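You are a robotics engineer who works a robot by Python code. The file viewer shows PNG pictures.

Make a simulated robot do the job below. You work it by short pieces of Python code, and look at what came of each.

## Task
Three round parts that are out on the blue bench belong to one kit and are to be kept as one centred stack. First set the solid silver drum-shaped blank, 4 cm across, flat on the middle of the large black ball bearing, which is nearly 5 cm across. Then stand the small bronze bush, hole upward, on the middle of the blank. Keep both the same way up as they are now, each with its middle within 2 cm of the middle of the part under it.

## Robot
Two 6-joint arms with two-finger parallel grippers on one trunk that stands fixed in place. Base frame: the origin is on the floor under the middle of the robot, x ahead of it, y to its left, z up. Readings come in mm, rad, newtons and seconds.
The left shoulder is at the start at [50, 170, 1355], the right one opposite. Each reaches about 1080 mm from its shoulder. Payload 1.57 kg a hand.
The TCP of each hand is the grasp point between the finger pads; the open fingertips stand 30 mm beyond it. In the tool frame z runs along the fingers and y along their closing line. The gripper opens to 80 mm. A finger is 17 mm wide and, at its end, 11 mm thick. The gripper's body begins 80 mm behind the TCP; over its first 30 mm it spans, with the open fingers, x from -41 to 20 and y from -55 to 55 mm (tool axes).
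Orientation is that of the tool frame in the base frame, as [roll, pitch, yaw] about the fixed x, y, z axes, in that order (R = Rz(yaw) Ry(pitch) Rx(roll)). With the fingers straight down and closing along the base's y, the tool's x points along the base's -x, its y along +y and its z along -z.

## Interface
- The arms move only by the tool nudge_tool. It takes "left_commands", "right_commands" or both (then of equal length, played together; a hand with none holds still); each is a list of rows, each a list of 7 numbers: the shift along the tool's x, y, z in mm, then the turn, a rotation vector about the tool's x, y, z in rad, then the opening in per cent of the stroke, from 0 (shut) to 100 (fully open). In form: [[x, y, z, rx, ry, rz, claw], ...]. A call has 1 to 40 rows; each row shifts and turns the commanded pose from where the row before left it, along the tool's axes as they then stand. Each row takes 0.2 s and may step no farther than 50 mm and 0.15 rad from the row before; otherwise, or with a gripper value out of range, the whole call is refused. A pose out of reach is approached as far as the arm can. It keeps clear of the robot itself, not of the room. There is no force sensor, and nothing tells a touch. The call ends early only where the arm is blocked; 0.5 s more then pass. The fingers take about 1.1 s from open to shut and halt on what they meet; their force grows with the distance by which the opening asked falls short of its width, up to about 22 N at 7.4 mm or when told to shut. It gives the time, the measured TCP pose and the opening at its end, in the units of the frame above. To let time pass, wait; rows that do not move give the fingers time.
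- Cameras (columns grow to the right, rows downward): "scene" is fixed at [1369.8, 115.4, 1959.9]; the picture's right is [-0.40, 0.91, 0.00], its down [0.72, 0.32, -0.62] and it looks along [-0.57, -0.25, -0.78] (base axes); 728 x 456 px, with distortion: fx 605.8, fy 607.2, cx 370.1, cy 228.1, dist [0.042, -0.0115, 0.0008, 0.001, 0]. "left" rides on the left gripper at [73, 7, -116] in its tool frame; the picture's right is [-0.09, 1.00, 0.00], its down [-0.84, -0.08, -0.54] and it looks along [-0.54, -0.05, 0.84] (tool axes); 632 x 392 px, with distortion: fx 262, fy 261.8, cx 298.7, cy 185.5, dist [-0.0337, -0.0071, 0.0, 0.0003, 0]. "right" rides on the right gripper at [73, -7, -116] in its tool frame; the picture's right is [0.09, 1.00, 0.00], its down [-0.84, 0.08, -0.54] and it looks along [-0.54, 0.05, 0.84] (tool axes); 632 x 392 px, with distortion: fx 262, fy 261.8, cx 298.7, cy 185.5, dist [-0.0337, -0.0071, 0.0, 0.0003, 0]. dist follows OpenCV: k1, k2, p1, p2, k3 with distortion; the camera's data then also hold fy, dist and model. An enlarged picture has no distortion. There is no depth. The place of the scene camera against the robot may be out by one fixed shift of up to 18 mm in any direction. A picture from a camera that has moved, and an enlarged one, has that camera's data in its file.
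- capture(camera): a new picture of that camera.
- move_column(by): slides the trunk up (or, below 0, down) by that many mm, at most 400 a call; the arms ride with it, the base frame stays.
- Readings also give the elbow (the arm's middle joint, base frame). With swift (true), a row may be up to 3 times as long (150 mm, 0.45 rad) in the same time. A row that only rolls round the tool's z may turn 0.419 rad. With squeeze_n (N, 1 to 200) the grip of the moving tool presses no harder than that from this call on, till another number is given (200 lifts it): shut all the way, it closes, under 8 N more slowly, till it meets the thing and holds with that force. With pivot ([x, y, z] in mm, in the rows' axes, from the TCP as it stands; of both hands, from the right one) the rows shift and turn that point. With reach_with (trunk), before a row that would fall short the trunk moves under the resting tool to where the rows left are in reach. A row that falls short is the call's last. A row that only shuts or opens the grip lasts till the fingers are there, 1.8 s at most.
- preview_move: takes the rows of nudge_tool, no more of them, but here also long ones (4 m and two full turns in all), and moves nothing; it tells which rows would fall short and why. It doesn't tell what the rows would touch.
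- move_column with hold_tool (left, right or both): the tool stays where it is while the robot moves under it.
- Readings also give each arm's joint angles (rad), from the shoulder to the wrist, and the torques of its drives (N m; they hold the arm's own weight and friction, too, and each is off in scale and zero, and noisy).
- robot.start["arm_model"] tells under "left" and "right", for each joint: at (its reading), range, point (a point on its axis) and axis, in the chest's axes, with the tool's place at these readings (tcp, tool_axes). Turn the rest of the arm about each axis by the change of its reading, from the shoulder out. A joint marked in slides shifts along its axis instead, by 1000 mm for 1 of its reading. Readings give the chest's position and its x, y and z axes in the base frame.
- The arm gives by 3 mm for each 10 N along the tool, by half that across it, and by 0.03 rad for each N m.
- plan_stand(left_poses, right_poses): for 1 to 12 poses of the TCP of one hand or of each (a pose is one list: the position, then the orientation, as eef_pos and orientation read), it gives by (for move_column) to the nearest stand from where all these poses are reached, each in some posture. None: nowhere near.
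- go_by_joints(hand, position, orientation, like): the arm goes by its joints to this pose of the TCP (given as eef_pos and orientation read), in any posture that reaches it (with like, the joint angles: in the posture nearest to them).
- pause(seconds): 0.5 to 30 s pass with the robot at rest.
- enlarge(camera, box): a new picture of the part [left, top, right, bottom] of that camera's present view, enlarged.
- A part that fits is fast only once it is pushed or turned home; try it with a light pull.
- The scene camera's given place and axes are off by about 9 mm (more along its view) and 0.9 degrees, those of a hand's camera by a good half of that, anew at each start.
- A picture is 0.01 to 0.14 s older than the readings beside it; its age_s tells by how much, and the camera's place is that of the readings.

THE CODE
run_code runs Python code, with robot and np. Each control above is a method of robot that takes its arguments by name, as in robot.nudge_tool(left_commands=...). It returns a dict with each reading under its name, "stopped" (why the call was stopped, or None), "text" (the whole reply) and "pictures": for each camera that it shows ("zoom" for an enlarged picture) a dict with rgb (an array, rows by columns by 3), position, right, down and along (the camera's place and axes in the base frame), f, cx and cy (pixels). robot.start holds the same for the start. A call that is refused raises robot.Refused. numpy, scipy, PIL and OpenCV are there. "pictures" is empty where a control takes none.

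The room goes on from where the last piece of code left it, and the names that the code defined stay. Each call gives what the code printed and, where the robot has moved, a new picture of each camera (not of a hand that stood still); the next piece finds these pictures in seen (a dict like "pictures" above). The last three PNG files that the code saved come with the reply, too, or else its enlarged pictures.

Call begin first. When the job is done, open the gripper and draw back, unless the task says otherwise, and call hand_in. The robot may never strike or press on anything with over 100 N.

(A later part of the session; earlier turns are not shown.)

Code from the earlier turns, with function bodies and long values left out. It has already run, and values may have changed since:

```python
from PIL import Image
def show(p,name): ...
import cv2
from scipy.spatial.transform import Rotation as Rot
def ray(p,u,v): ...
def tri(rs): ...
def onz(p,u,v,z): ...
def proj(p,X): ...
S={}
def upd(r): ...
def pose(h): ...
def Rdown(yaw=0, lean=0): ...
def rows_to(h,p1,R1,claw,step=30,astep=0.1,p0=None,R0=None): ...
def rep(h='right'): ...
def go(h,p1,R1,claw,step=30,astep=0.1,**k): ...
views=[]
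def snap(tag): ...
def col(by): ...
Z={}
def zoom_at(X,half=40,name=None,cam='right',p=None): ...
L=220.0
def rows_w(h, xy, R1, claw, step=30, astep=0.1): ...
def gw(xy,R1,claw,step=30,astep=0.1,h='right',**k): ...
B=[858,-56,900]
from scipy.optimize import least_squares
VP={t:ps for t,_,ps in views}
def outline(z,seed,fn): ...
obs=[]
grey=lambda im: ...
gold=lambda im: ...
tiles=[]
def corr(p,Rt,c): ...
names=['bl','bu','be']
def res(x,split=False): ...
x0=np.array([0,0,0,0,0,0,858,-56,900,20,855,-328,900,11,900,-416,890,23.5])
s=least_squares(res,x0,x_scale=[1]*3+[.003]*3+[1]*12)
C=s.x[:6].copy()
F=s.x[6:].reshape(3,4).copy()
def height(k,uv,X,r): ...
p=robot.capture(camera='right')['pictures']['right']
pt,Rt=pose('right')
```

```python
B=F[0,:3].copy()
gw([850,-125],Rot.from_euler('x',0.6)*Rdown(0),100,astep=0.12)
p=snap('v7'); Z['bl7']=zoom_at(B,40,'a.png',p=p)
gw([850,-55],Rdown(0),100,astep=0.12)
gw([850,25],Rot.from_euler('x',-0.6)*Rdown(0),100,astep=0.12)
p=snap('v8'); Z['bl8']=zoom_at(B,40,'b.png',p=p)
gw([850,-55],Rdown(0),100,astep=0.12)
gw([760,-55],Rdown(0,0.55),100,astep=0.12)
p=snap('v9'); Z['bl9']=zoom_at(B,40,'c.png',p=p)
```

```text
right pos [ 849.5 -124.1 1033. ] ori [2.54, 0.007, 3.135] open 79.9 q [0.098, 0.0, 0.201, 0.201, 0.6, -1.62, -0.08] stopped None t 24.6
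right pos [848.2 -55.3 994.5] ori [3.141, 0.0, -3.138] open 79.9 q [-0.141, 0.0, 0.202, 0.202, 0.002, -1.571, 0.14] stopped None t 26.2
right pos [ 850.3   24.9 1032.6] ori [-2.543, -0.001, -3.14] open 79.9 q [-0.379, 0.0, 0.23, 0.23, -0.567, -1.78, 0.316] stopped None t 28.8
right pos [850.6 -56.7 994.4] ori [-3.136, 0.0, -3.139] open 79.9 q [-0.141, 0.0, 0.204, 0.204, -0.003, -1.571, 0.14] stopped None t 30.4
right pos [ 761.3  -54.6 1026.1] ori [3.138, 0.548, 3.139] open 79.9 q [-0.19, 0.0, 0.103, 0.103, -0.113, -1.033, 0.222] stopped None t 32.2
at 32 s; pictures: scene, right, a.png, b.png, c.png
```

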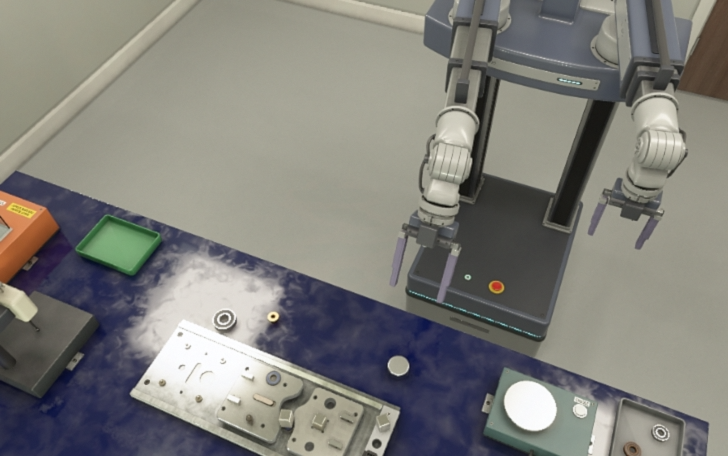

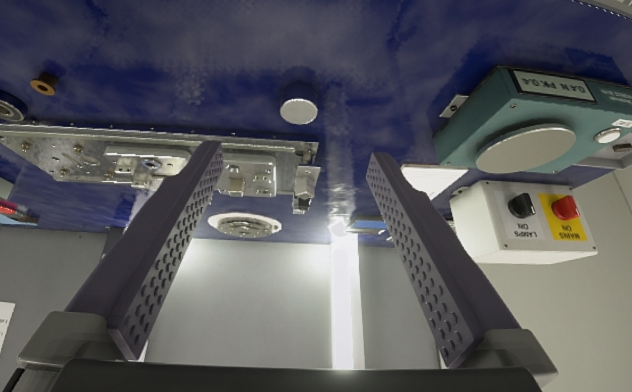

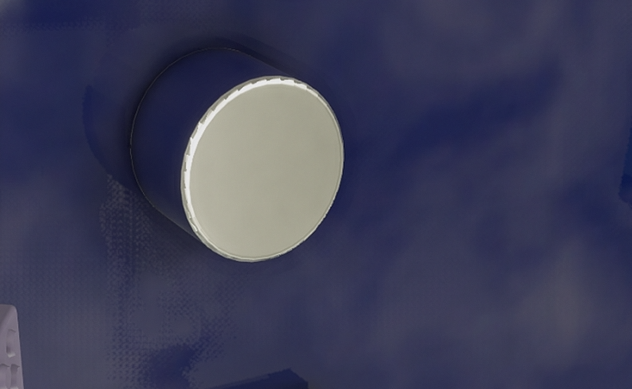

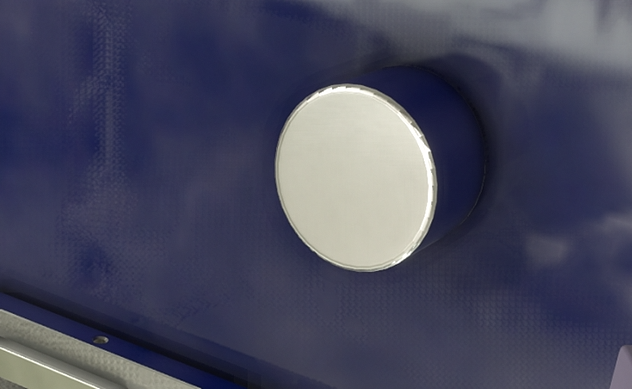

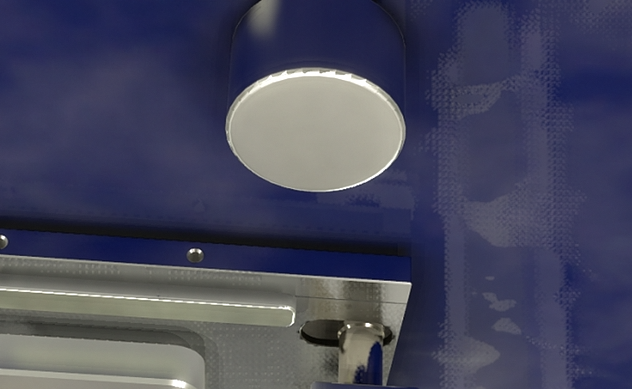

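```python
VP={t:ps for t,_,ps in views}
for k,seed in [('bl7',(262,170)),('bl8',(355,180)),('bl9',(315,130))]:
    obs.append(('bl',k,outline(Z[k],seed,grey)))
def res(x,split=False):
    c=x[:6];out=[]
    for o,k,pts in obs:
        i=6+4*names.index(o);X=x[i:i+3];r=x[i+3]
        q=corr(Z[k],VP['v'+k[2:]][1],c)
        e=np.array([np.linalg.norm(onz(q,u,v,X[2])[:2]-X[:2])-r for u,v in pts])
        out.append(e*np.sqrt(4/len(e))/0.5)
    if split: return out
    return np.concatenate(out+[c[:3]/10,c[3:]/0.012])
s=least_squares(res,s.x,x_scale=[1]*3+[.003]*3+[1]*12)
print(s.x[:6]);print(s.x[6:].reshape(3,4))
print(np.sqrt(np.diag(np.linalg.inv(s.jac.T@s.jac))))
for (o,k,_),e in zip(obs,res(s.x,True)): print(k,round(np.sqrt((e**2).sum()/4)*0.5,2),end='; ')
C=s.x[:6].copy();F=s.x[6:].reshape(3,4).copy()
print()
print(height('bl4',(262,48),F[0],20),height('bl3',(340,60),F[0],20),height('bl6',(340,59),F[0],20),height('bl2',(290,47),F[0],20),height('bl7',(131,145),F[0],20),height('bl8',(486,150),F[0],20))
print(height('be1',(305,71),F[2],23.5),height('be2',(260,86),F[2],23.5))
for r in(7,7.5,8): print(r,height('bu3',(145,192),F[1],r))
pt,Rt=VP['v6']
for nm,uvs,y in[('a.png',[(328,110),(343,272)],-40),('b.png',[(266,110),(225,266)],40)]:
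    q=corr(Z[nm],Rt,C)
    for uv in uvs:
        o,d=ray(q,*uv);o=Rt.inv().apply(o-pt);d=Rt.inv().apply(d)
        print(nm,'at y',o+d*(y-o[1])/d[1],'at z30',o+d*(30-o[2])/d[2])
```

```text
[-6.665  0.589 14.753 -0.013 -0.002  0.013]
[[ 869.892  -49.117  885.821   19.812]
 [ 865.507 -323.63   876.438   10.922]
 [ 907.567 -413.857  874.412   23.266]]
[0.5   0.434 0.568 0.001 0.002 0.001 0.208 0.208 0.347 0.091 0.459 0.33
 0.771 0.151 0.581 0.363 0.855 0.161]
bl0 0.4; bl2 0.71; bl3 0.82; bl4 1.04; bl5 0.84; bl6 0.46; bu1 0.54; bu0 0.29; bu3 0.26; be0 0.6; be1 0.4; be2 0.6; bl7 0.68; bl8 1.39; bl9 0.13; 
[np.float64(860.3)] [np.float64(860.2)] [np.float64(862.6)] [np.float64(863.1)] [np.float64(862.0)] [np.float64(863.1)]
[np.float64(861.5)] [np.float64(861.5)]
7 [np.float64(850.2), np.float64(860.5)]
7.5 [np.float64(860.9)]
8 [np.float64(861.4)]
a.png at y [  7.066 -40.     27.856] at z30 [  6.08 -40.58  30.  ]
a.png at y [ -8.948 -40.     28.177] at z30 [-10.01  -40.492  30.   ]
b.png at y [ 9.32  40.    23.388] at z30 [ 6.289 42.389 30.   ]
b.png at y [-6.289 40.    23.556] at z30 [-10.045  42.325  30.   ]
at 32 s; pictures: none, as the robot has not moved
```

```python
LEAN=0.13
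RG=Rdown(0,LEAN)
gw([867.2,-49.1],RG,100)
print(robot.preview_move(right_commands=rows_w('right',[905,-413.9],RG,100))['text'])
print(robot.preview_move(right_commands=rows_w('right',[911,-413.9],RG,100))['text'])
col(935-pose('right')[0][2])
def overlay(z,circles,name,Rt=None):
    if Rt is None: Rt=pose('right')[1]
    q=corr(z,Rt,C); im=z['rgb'].copy(); th=np.linspace(0,2*np.pi,40,endpoint=False)
    for X,r in circles:
        for uv in proj(q,np.array(X)+np.stack([r*np.cos(th),r*np.sin(th),0*th],1)):
            cv2.circle(im,tuple(np.round(uv).astype(int)),1,(255,0,0),-1)
    Image.fromarray(im).save(name)
p=snap('v10'); Z['bl10']=zoom_at(F[0,:3],70,None,p=p)
overlay(Z['bl10'],[(F[0,:3],20),([*F[0,:2],861],20)],'a.png')
```

```text
right pos [866.  -49.5 994.8] ori [3.139, 0.127, -3.141] open 79.9 q [-0.15, 0.0, 0.199, 0.199, -0.016, -1.443, 0.15] stopped None t 33.7
every row is in reach
every row is in reach
right pos [866.9 -49.3 933.5] ori [3.138, 0.13, -3.141] open 79.9 q [-0.15, 0.0, 0.197, 0.197, -0.017, -1.442, 0.152] stopped None t 34.8
at 35 s; pictures: scene, right, left, a.png
```

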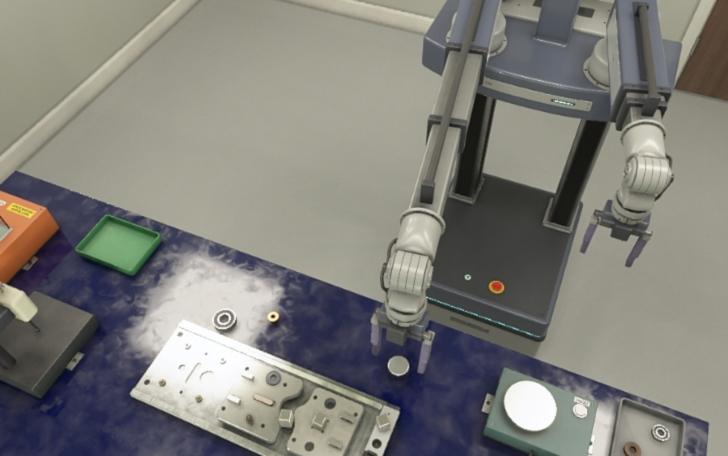

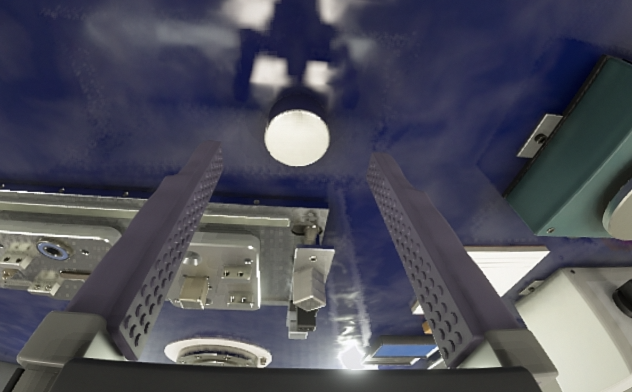

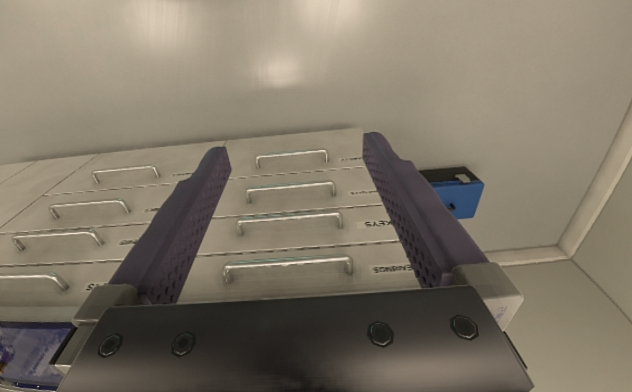

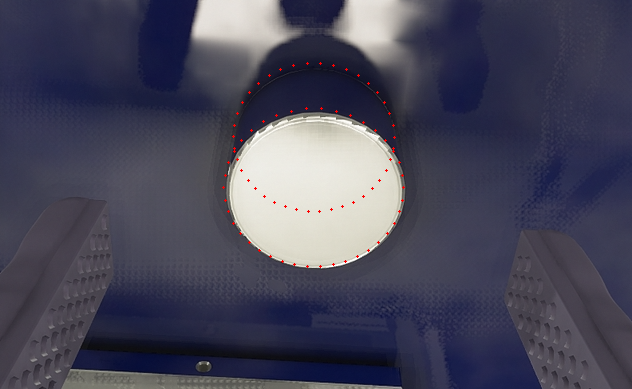

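```python
def grip(c,**k):
    r=upd(robot.nudge_tool(right_commands=[[0,0,0,0,0,0,c]],**k)); rep(); return r
grip(27)
p=snap('v11'); Z['f11']=robot.enlarge(camera='right',box=[240,110,360,184])['pictures']['zoom']; show(Z['f11'],'a.png')
grip(85)
col(897.5-pose('right')[0][2])
p=snap('v12'); Z['bl12']=zoom_at(F[0,:3],70,None,p=p)
overlay(Z['bl12'],[(F[0,:3],20),([*F[0,:2],861],20)],'b.png')
z=zoom_at([870,-49,885],40,'c.png',cam='scene')
```

```text
right pos [866.9 -49.6 934.2] ori [3.14, 0.128, -3.141] open 21.4 q [-0.152, 0.0, 0.199, 0.199, -0.017, -1.443, 0.152] stopped None t 36.6
right pos [867.1 -49.3 934.1] ori [3.141, 0.127, 3.141] open 67.9 q [-0.152, 0.0, 0.199, 0.199, -0.017, -1.445, 0.152] stopped None t 37.8
right pos [866.1 -49.3 899.8] ori [3.141, 0.127, 3.141] open 67.9 q [-0.152, 0.0, 0.199, 0.199, -0.017, -1.443, 0.152] stopped None t 38.9
at 39 s; pictures: scene, right, left, a.png, b.png, c.png
```

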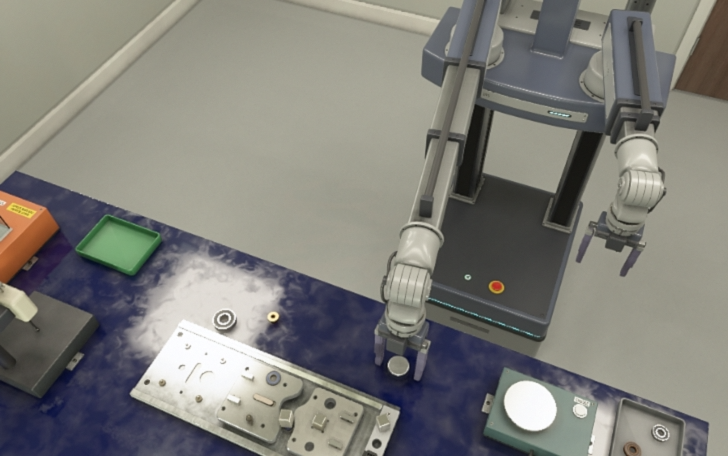

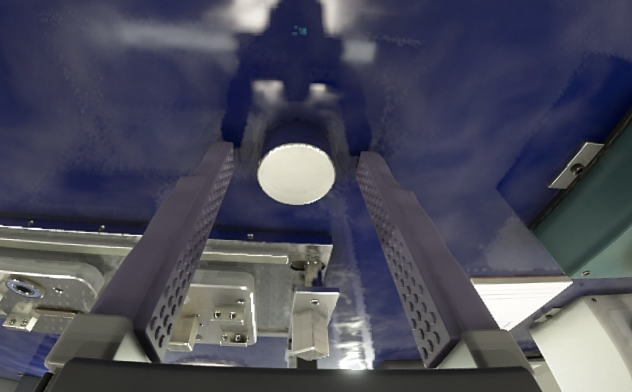

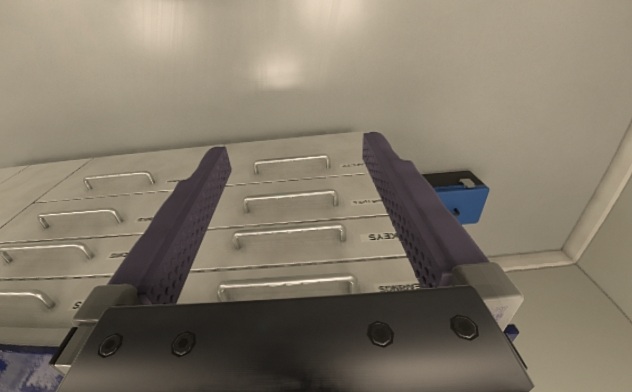

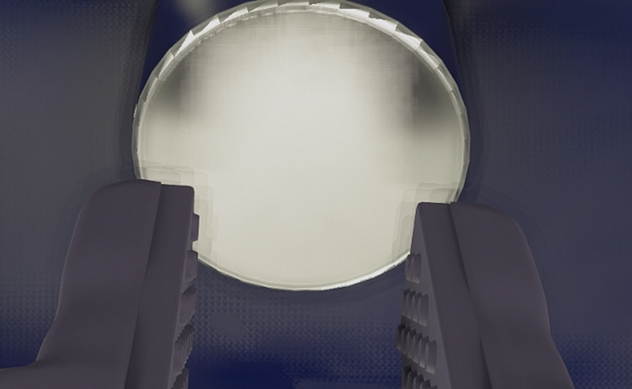

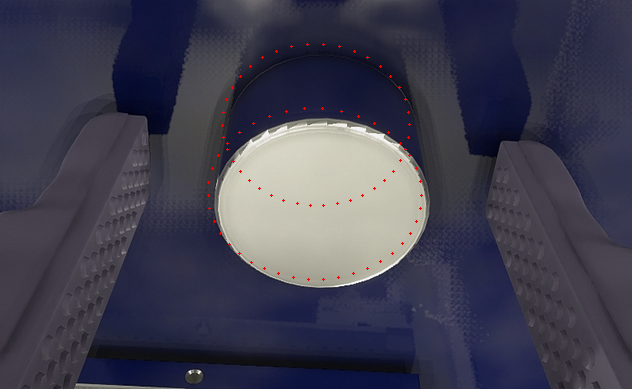

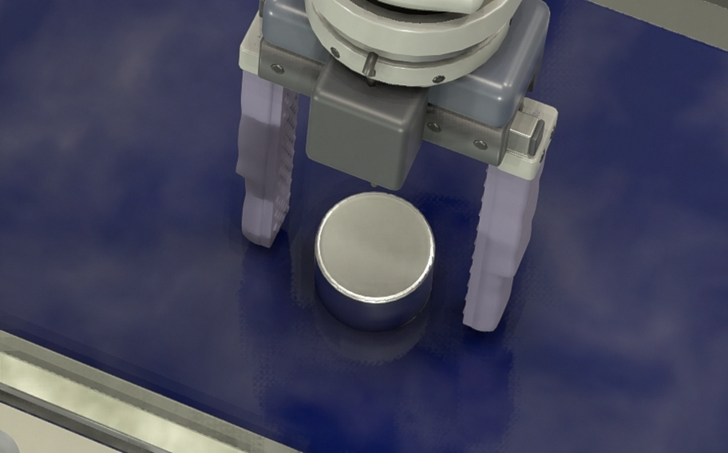

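```python
print(S['chest position'],S['trunk travel left (down, up)'])
grip(58)
grip(0)
upd(robot.pause(seconds=0.5)); rep(); print(S['chest position'],S['trunk travel left (down, up)'])
grasp_bl=(pose('right'),list(S['trunk travel left (down, up)']))
p=snap('v13'); Z['bl13']=robot.enlarge(camera='right',box=[215,100,375,220])['pictures']['zoom']; show(Z['bl13'],'a.png')
col(60); print(S['chest position'],S['trunk travel left (down, up)'])
p=snap('v14'); Z['bl14']=robot.enlarge(camera='right',box=[215,100,375,220])['pictures']['zoom']; show(Z['bl14'],'b.png')
z=zoom_at([870,-49,920],40,'c.png',cam='scene')
```

```text
[-0.1, 1.2, 1118.1] [-623.0, 347.0]
right pos [865.7 -49.5 899.7] ori [3.141, 0.127, 3.141] open 46.1 q [-0.152, 0.0, 0.199, 0.199, -0.017, -1.445, 0.152] stopped None t 39.9
right pos [866.1 -49.6 899.7] ori [-3.141, 0.125, 3.141] open 39.1 q [-0.152, 0.0, 0.199, 0.199, -0.017, -1.445, 0.152] stopped None t 41.0
right pos [866.1 -49.6 899.7] ori [3.141, 0.125, 3.141] open 39.1 q [-0.152, 0.0, 0.199, 0.199, -0.017, -1.447, 0.152] stopped None t 41.5
[0.0, 1.2, 1118.1] [-623.0, 347.0]
right pos [866.2 -49.4 960.5] ori [3.141, 0.127, 3.141] open 39.1 q [-0.152, 0.0, 0.197, 0.197, -0.019, -1.442, 0.152] stopped None t 42.6
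[0.2, -0.3, 1179.2] [-683.0, 287.0]
at 43 s; pictures: scene, right, left, a.png, b.png, c.png
```

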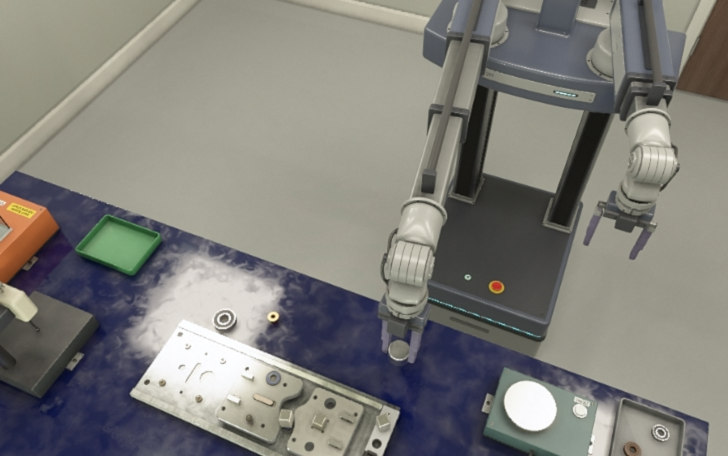

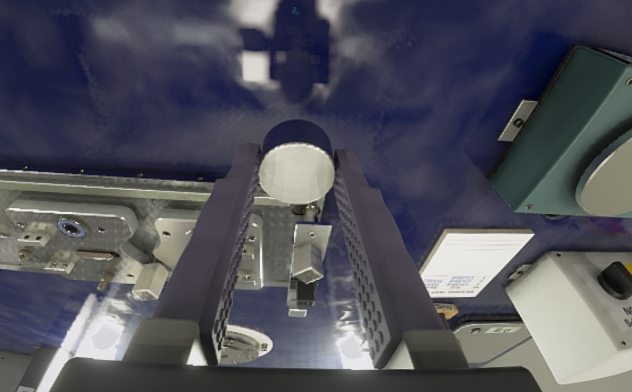

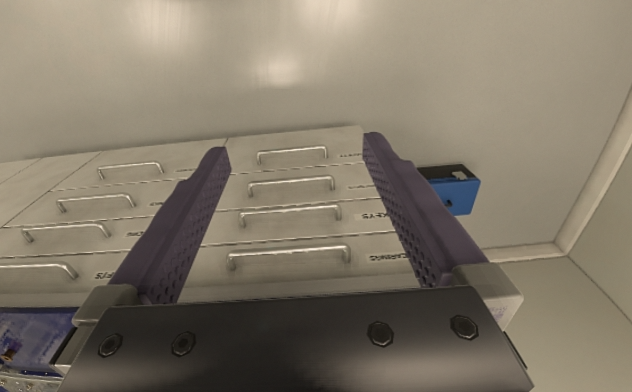

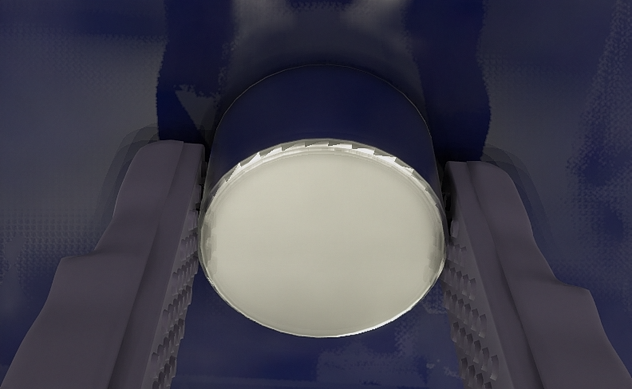

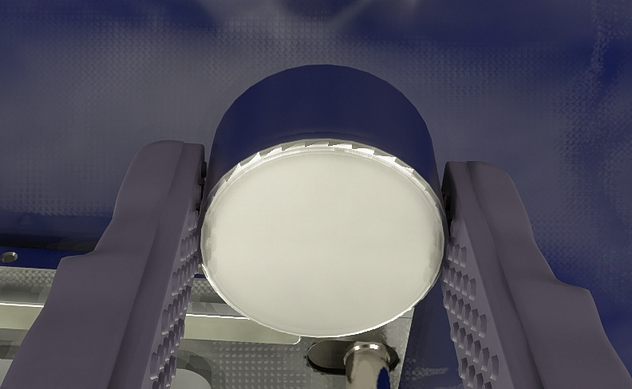

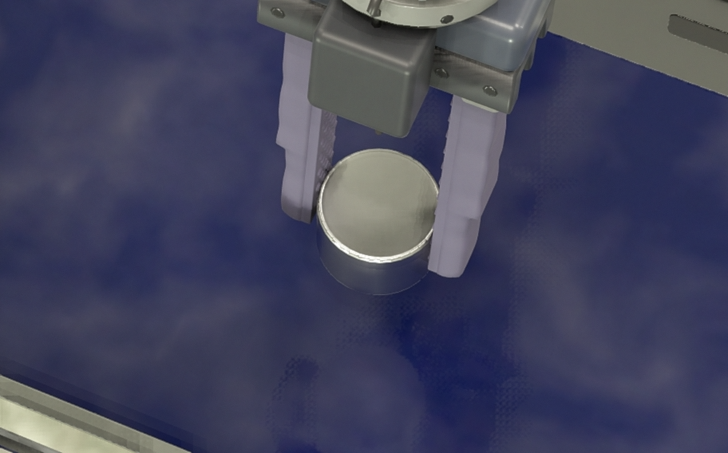

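```python
col(15)
gw([880,-230],RG,0,step=18)
gw([904,-414.2],RG,0,step=15)
upd(robot.pause(seconds=0.5)); rep(); print(S['trunk travel left (down, up)'])
p=snap('v15'); Z['be15']=zoom_at(F[2,:3],60,None,p=p)
overlay(Z['be15'],[(F[2,:3],23.5)],'a.png')
Z['bl15']=robot.enlarge(camera='right',box=[215,100,375,220])['pictures']['zoom']; show(Z['bl15'],'b.png')
z=zoom_at([910,-414,900],40,'c.png',cam='scene')
```

```text
right pos [865.6 -49.5 973.8] ori [3.141, 0.127, 3.141] open 39.1 q [-0.152, 0.0, 0.199, 0.199, -0.019, -1.442, 0.152] stopped None t 43.4
right pos [ 879.9 -230.7  973.4] ori [3.138, 0.131, -3.139] open 0.1 q [0.077, 0.0, 0.201, 0.201, 0.014, -1.44, -0.079] stopped None t 45.9
right pos [ 903.4 -412.5  974.3] ori [-3.139, 0.134, 3.135] open 0.1 q [0.286, 0.0, 0.229, 0.229, 0.035, -1.44, -0.281] stopped None t 48.9
right pos [ 903.4 -412.2  974.4] ori [-3.137, 0.134, 3.135] open 0.1 q [0.284, 0.0, 0.229, 0.229, 0.033, -1.44, -0.281] stopped None t 49.4
[-698.0, 272.0]
at 49 s; pictures: scene, right, left, a.png, b.png, c.png
```

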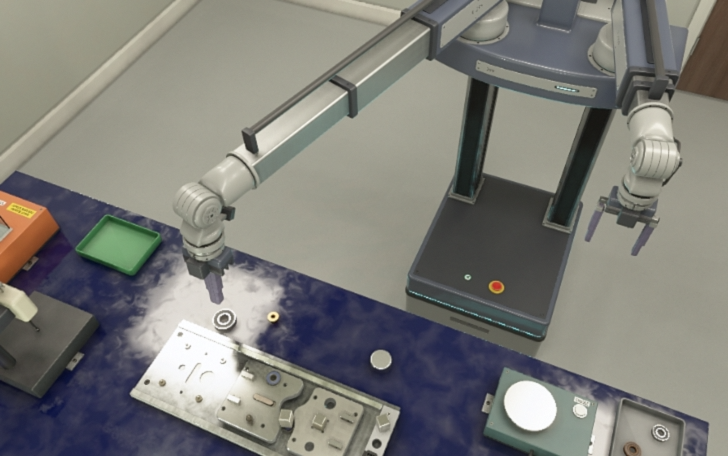

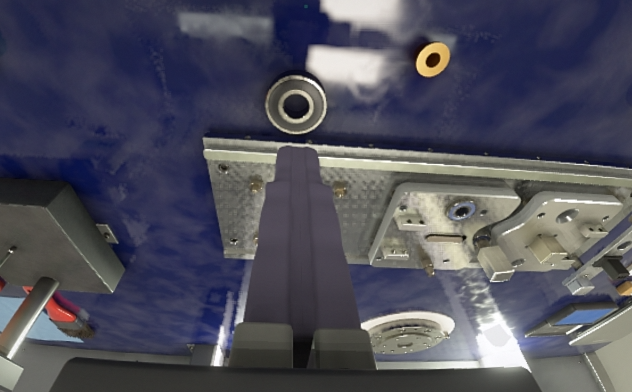

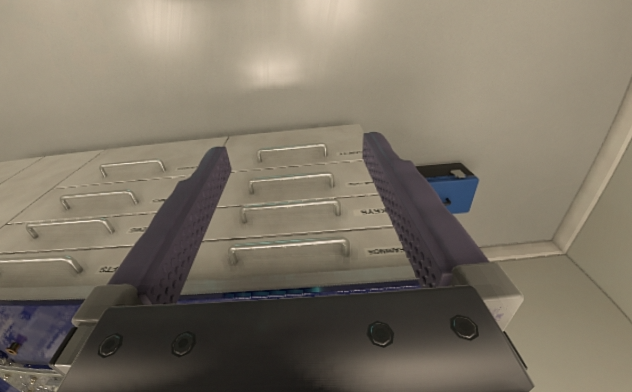

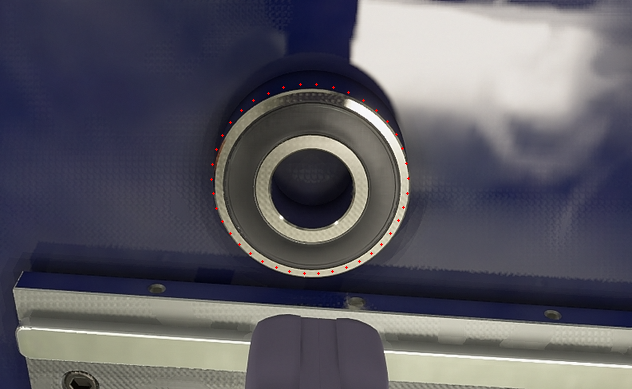

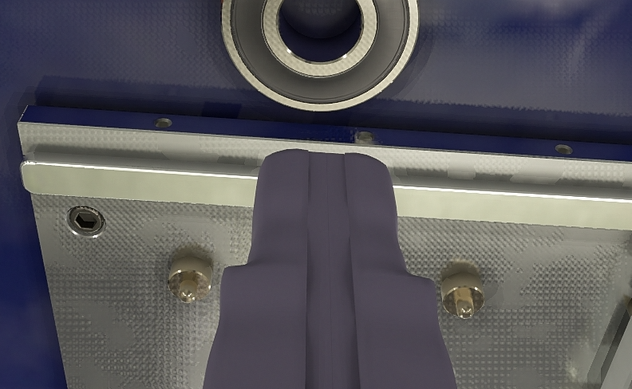

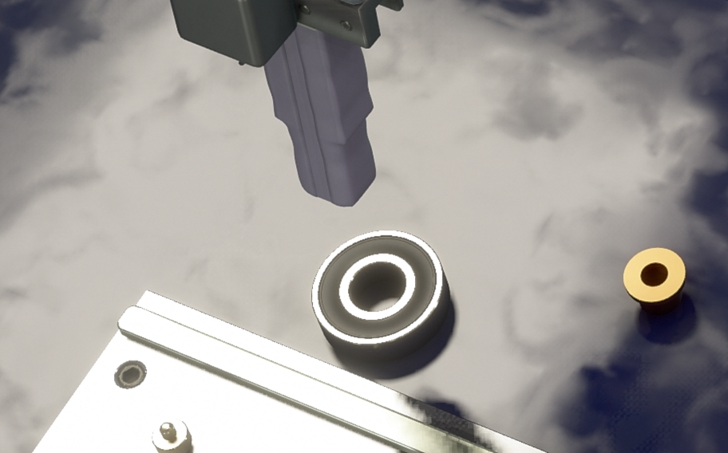

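```python
sc=robot.capture(camera='scene')['pictures']['scene']
d=onz(sc,380.5,358.7,886)-onz(sc,398.3,365.4,886); print('shift',d)
B2=F[0,:3]+d
grip(85)
gw([880,-250],RG,85,step=30)
gw([B2[0]-3,B2[1]],RG,85,step=30)
upd(robot.pause(seconds=0.5)); rep()
p=snap('v16'); Z['bl16']=zoom_at(B2,45,None,p=p)
overlay(Z['bl16'],[(B2,20),([*B2[:2],861],20)],'a.png')
z=robot.enlarge(camera='scene',box=[320,322,440,397]); show(z['pictures']['zoom'],'b.png')
show(Z['bl16'],'c.png')
```

```text
shift [  1.025 -36.635   0.   ]
right pos [ 903.8 -412.7  974.4] ori [-3.139, 0.136, 3.135] open 68.0 q [0.286, 0.0, 0.229, 0.229, 0.033, -1.438, -0.281] stopped None t 50.8
right pos [ 879.  -249.4  973.4] ori [-3.138, 0.126, 3.141] open 68.0 q [0.098, 0.0, 0.202, 0.202, 0.009, -1.445, -0.099] stopped None t 52.5
right pos [867.8 -87.3 973.9] ori [-3.14, 0.135, 3.141] open 68.0 q [-0.106, 0.0, 0.195, 0.195, -0.016, -1.438, 0.106] stopped None t 54.2
right pos [867.9 -87.4 973.9] ori [3.141, 0.135, -3.14] open 68.0 q [-0.105, 0.0, 0.195, 0.195, -0.014, -1.438, 0.105] stopped None t 54.7
at 55 s; pictures: scene, right, a.png, b.png, c.png
```

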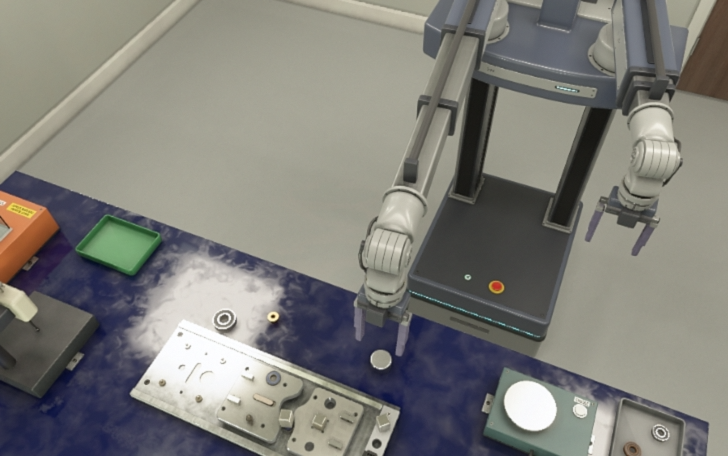

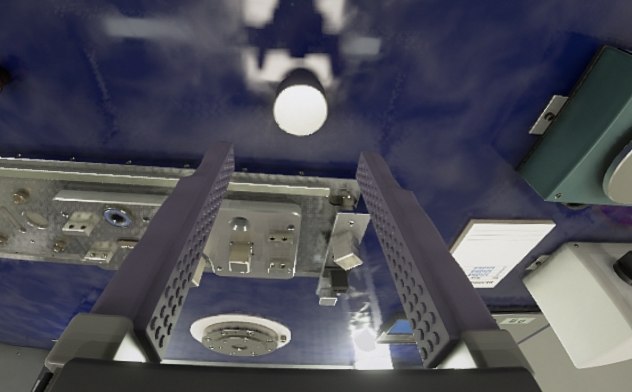

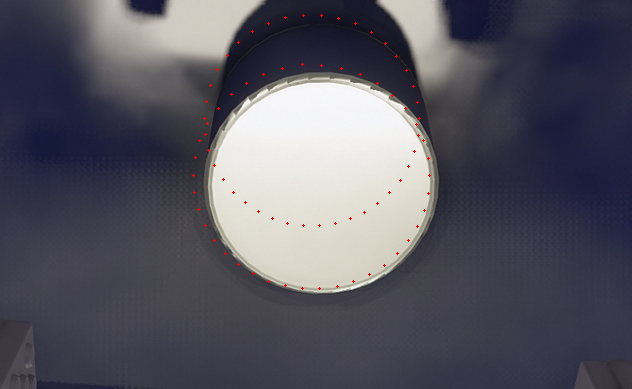

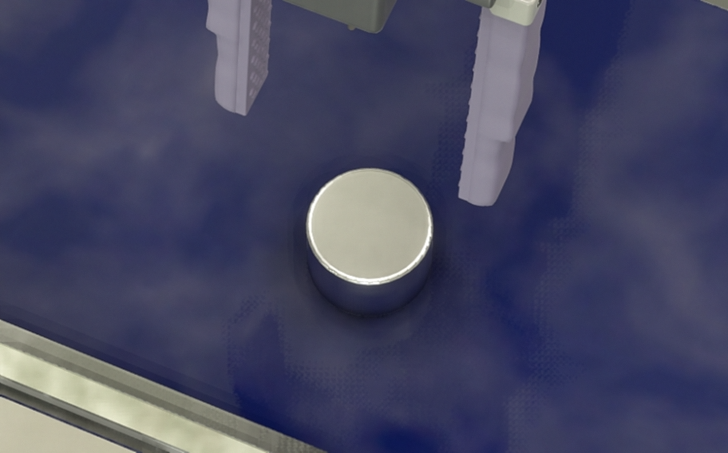

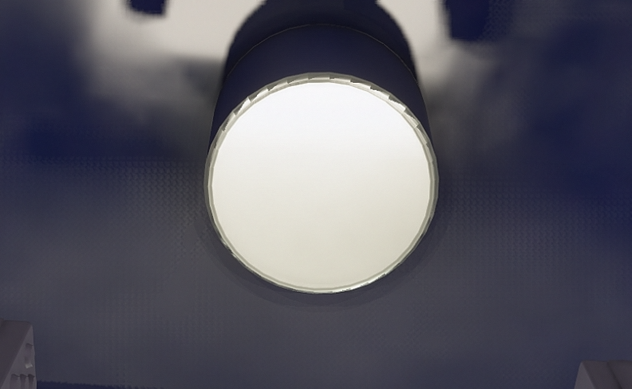

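```python
def fitc(z,pts,zz,Rt=None):
    q=corr(z,pose('right')[1] if Rt is None else Rt,C)
    W=np.array([onz(q,u,v,zz)[:2] for u,v in pts])
    f=least_squares(lambda x:np.linalg.norm(W-x[:2],axis=1)-x[2],[*W.mean(0),15]); return f.x
b=fitc(Z['bl16'],outline(Z['bl16'],(320,185),grey),885.3); print(b)
gw([b[0]-3.0,b[1]],Rdown(0,0.13),85)
def trunk(): return S['trunk travel left (down, up)'][0]
def col_to(t):
    r=col(trunk()-t); print('trunk',trunk()); return r
col_to(-640)
col_to(-620.5)
p=snap('v17'); Z['bl17']=robot.enlarge(camera='right',box=[195,90,395,214])['pictures']['zoom']; show(Z['bl17'],'a.png')
print(fitc(Z['bl17'],outline(Z['bl17'],(320,250),grey),885.3))
z=zoom_at([*b[:2],885],30,'c.png',cam='scene')
```

```text
[872.075 -83.975  19.823]
right pos [869.1 -84.2 973.7] ori [-3.141, 0.134, -3.14] open 68.0 q [-0.108, 0.0, 0.197, 0.197, -0.014, -1.44, 0.108] stopped None t 55.4
right pos [869.2 -84.1 917.7] ori [3.141, 0.128, -3.14] open 68.0 q [-0.108, 0.0, 0.197, 0.197, -0.014, -1.442, 0.108] stopped None t 56.7
trunk -640.0
right pos [869.5 -82.8 896.2] ori [3.141, 0.128, -3.14] open 68.0 q [-0.108, 0.0, 0.197, 0.197, -0.014, -1.442, 0.108] stopped None t 57.5
trunk -621.0
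[872.776 -83.921  20.068]
at 57 s; pictures: scene, right, left, a.png, c.png
```

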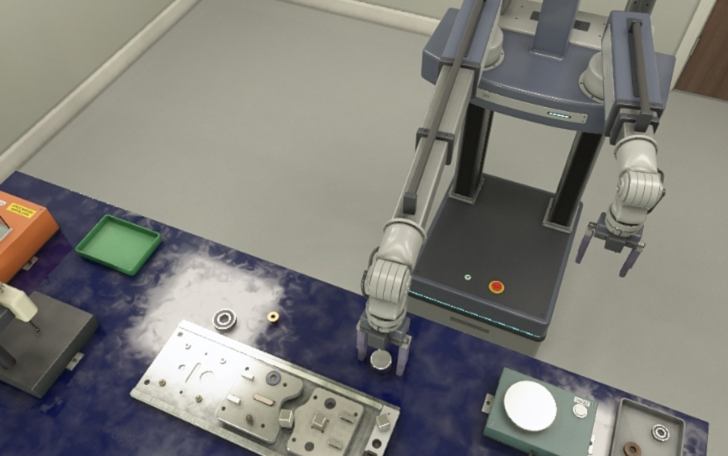

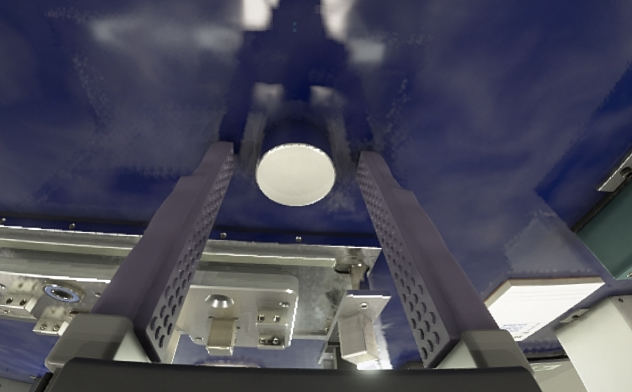

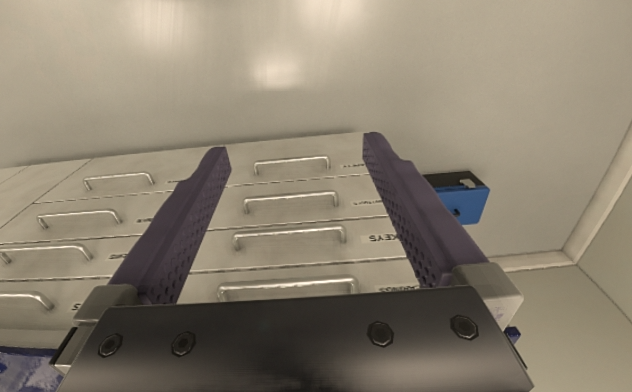

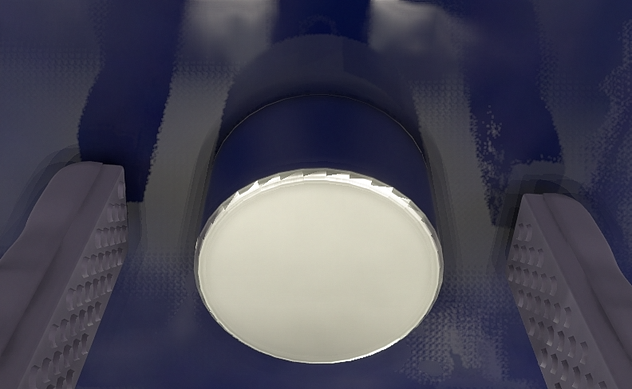

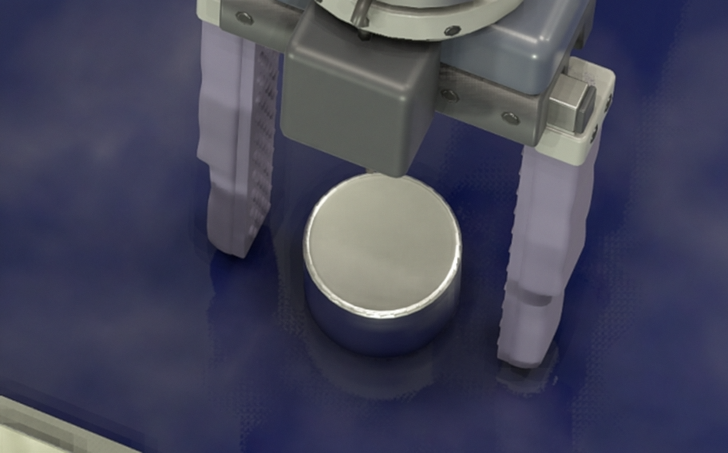

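```python
Z['m17']=robot.enlarge(camera='right',box=[190,120,290,182])['pictures']['zoom']
im=(255*np.clip(Z['m17']['rgb']/140.,0,1)).astype(np.uint8)
pt,Rt=pose('right');q=corr(Z['m17'],Rt,C)
for x in(7.5,-9):
    X=pt+Rt.apply([x,-35,29]); print(X)
    cv2.circle(im,tuple(np.round(proj(q,X)[0]).astype(int)),3,(255,0,0),-1)
    for h in(0,2,4,6,8,10):
        cv2.circle(im,tuple(np.round(proj(q,X-[0,0,2*h])[0]).astype(int)),2,(0,255,0),-1)
Image.fromarray(im).save('a.png')
```

```text
[ 865.822 -117.789  866.459]
[ 882.187 -117.763  868.566]
at 57 s; pictures: a.png
```

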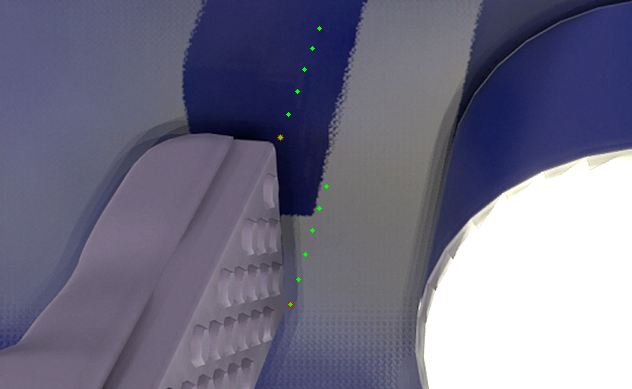

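```python
col(-2); print(trunk())
grip(58); grip(0)
upd(robot.pause(seconds=1.0)); rep()
T_bl=trunk(); G_bl=pose('right')
def held(name):
    z=robot.enlarge(camera='right',box=[215,100,375,220])['pictures']['zoom']; show(z,name); return z
Z['h0']=held('a.png')
col(5)
pp=pose('right')[0]
gw([pp[0],pp[1]-15],RG,0,step=5)
Z['h1']=held('b.png')
if S['right_opening']>36:
    gw([pp[0]+3,pp[1]-60],RG,0,step=8)
    Z['h2']=held('c.png')
```

```text
right pos [869.2 -84.4 894.7] ori [3.141, 0.128, -3.14] open 68.0 q [-0.108, 0.0, 0.197, 0.197, -0.014, -1.442, 0.108] stopped None t 58.2
-619.0
right pos [869.7 -84.2 894.7] ori [-3.14, 0.128, -3.14] open 47.0 q [-0.108, 0.0, 0.197, 0.197, -0.014, -1.443, 0.108] stopped None t 59.0
right pos [869.3 -84.2 894.7] ori [-3.141, 0.127, -3.14] open 38.6 q [-0.108, 0.0, 0.197, 0.197, -0.014, -1.443, 0.108] stopped None t 60.3
right pos [869.3 -84.3 894.7] ori [-3.141, 0.127, -3.14] open 38.6 q [-0.108, 0.0, 0.197, 0.197, -0.014, -1.443, 0.108] stopped None t 61.3
right pos [869.6 -84.5 899.7] ori [-3.141, 0.125, -3.14] open 38.6 q [-0.108, 0.0, 0.197, 0.197, -0.016, -1.445, 0.108] stopped None t 62.1
right pos [870.2 -98.6 899.9] ori [3.14, 0.133, 3.141] open 38.6 q [-0.089, 0.0, 0.195, 0.195, -0.009, -1.438, 0.089] stopped None t 63.3
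right pos [ 871.5 -146.7  899.4] ori [3.14, 0.133, 3.141] open 38.6 q [-0.03, 0.0, 0.195, 0.195, -0.002, -1.438, 0.03] stopped None t 64.8
at 65 s; pictures: scene, right, left, a.png, b.png, c.png
```

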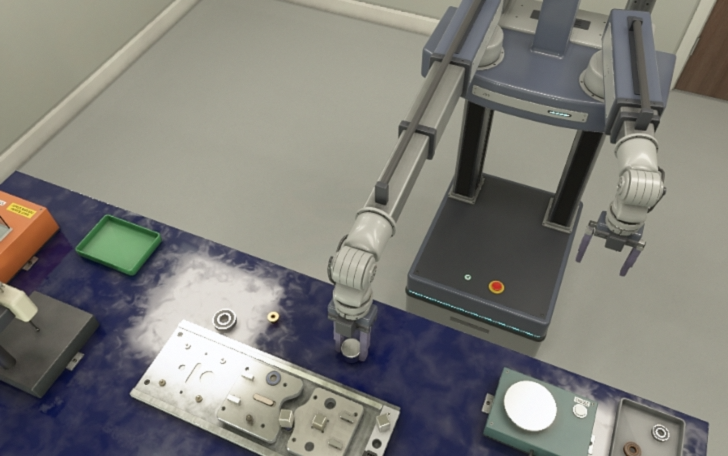

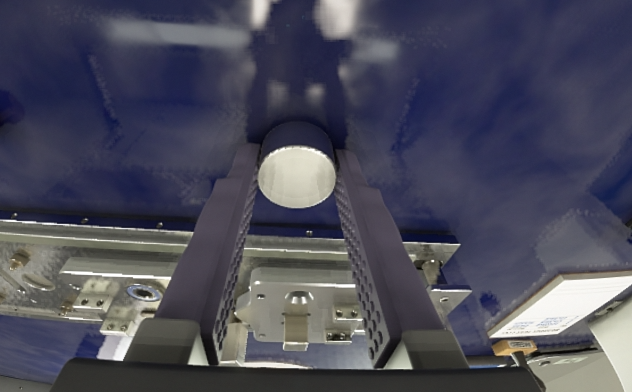

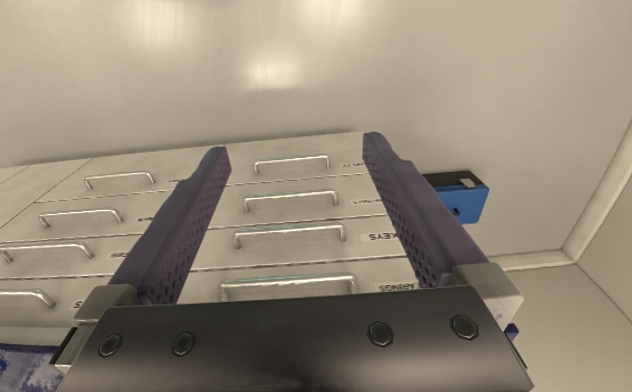

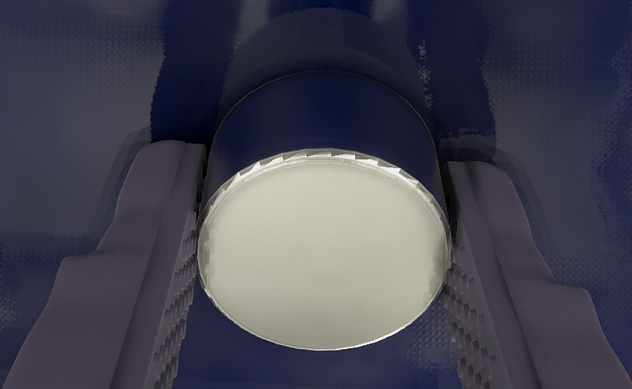

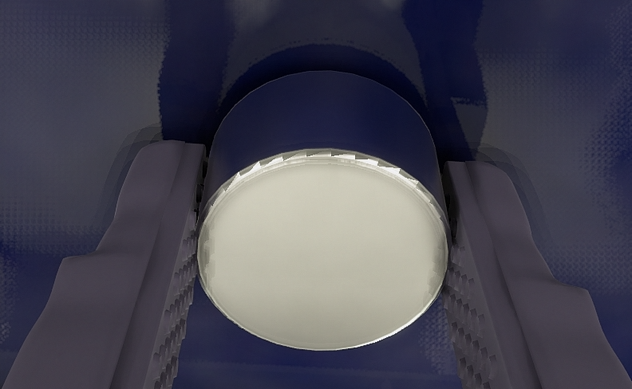

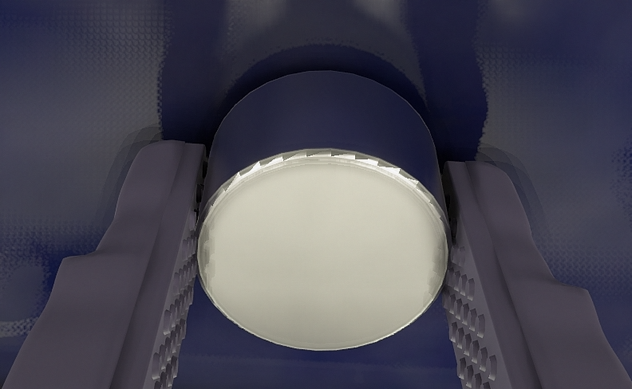

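```python
VP={t:ps for t,_,ps in views}
q=corr(Z['be15'],VP['v15'][1],C)
print('fixture edge',[onz(q,u,v,861) for u,v in[(100,278),(400,298),(620,312)]])
be=fitc(Z['be15'],np.array([[215,182],[311,89],[409,184],[314,277]],float),874.8,VP['v15'][1]); print('bearing',be)
def ok(): return 36<S['right_opening']<41
gw([886,-250],RG,0,step=8)
Z['h3']=held('a.png')
if ok():
    col_to(T_bl-23)
    if ok(): gw([903,-310],RG,0,step=8)
    Z['h4']=held('b.png')
z=zoom_at([900,-350,885],45,'c.png',cam='scene')
```

```text
fixture edge [array([ 944.396, -469.874,  861.   ]), array([ 944.568, -385.942,  861.   ]), array([ 944.481, -322.596,  861.   ])]
bearing [ 908.479 -413.144   23.378]
right pos [ 886.1 -248.6  900.2] ori [3.141, 0.124, -3.139] open 38.6 q [0.098, 0.0, 0.206, 0.206, 0.012, -1.447, -0.099] stopped None t 68.0
right pos [ 886.  -248.7  917.7] ori [-3.141, 0.124, -3.139] open 38.6 q [0.096, 0.0, 0.206, 0.206, 0.01, -1.447, -0.098] stopped None t 68.8
trunk -642.0
right pos [ 902.5 -310.3  917.9] ori [-3.137, 0.132, -3.139] open 38.6 q [0.168, 0.0, 0.216, 0.216, 0.019, -1.436, -0.169] stopped None t 70.7
at 71 s; pictures: scene, right, left, a.png, b.png, c.png
```

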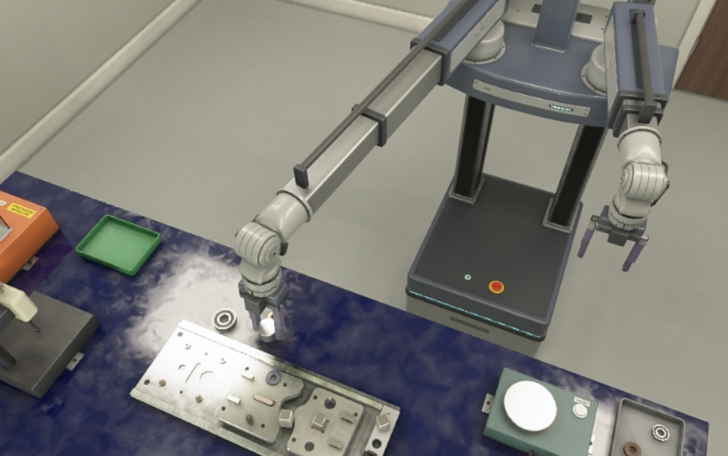

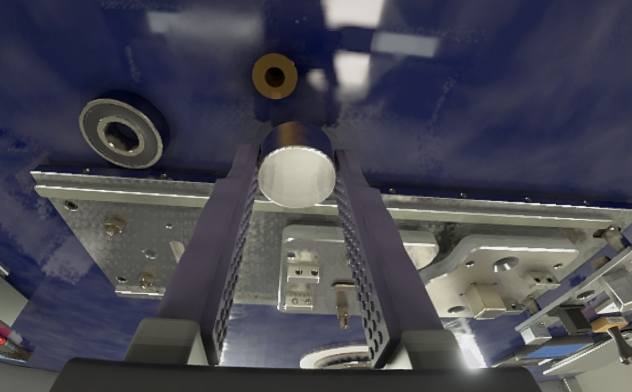

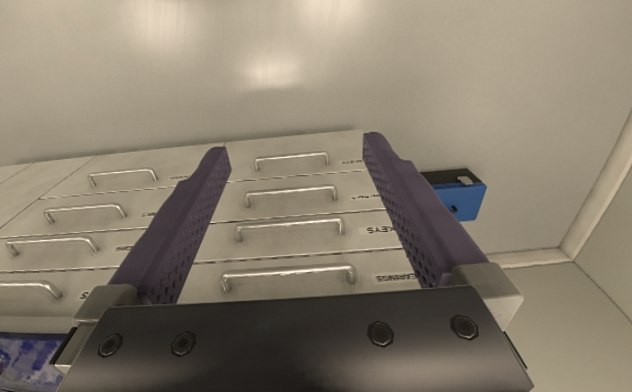

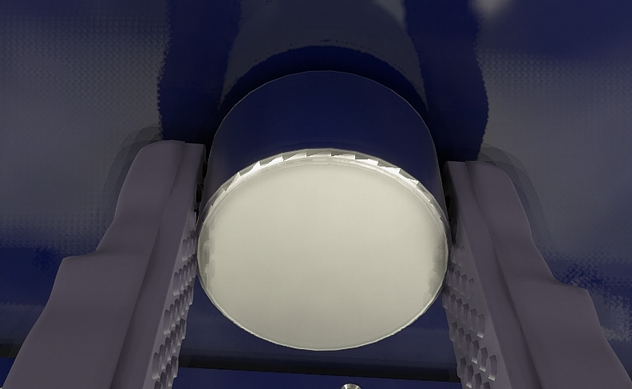

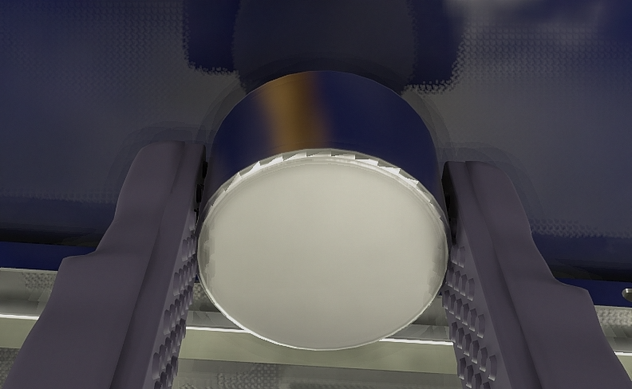

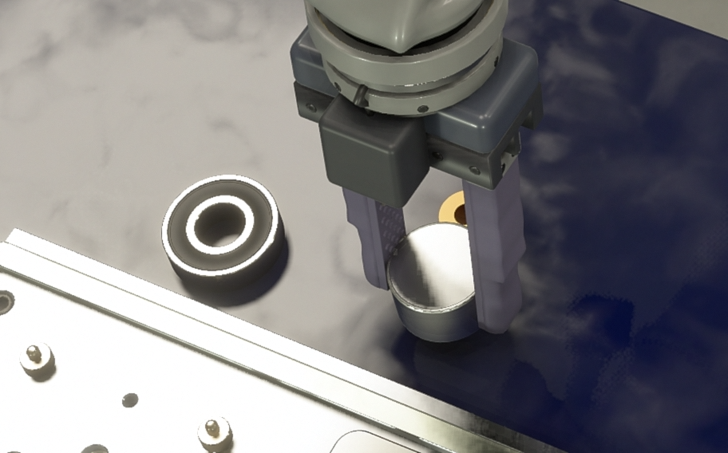

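```python
p=snap('v18'); Z['bu18']=zoom_at(F[1,:3],35,'a.png',p=p)
Z['be18']=zoom_at(F[2,:3],50,None,p=p); overlay(Z['be18'],[([908.3,-413.4,874.8],23.5)],'b.png')
gw([905.2,-413.6],RG,0,step=8)
upd(robot.pause(seconds=0.5)); rep()
p=snap('v19'); Z['be19']=robot.enlarge(camera='right',box=[200,85,400,220])['pictures']['zoom']; show(Z['be19'],'b.png')
z=zoom_at([912,-412,885],35,'c.png',cam='scene')
```

```text
right pos [ 904.4 -413.1  916.2] ori [3.137, 0.132, 3.141] open 38.6 q [0.286, 0.0, 0.23, 0.23, 0.042, -1.445, -0.29] stopped None t 73.8
right pos [ 904.4 -413.5  916.2] ori [3.137, 0.132, 3.141] open 38.6 q [0.288, 0.0, 0.23, 0.23, 0.04, -1.445, -0.29] stopped None t 74.3
at 74 s; pictures: scene, right, a.png, b.png, c.png
```

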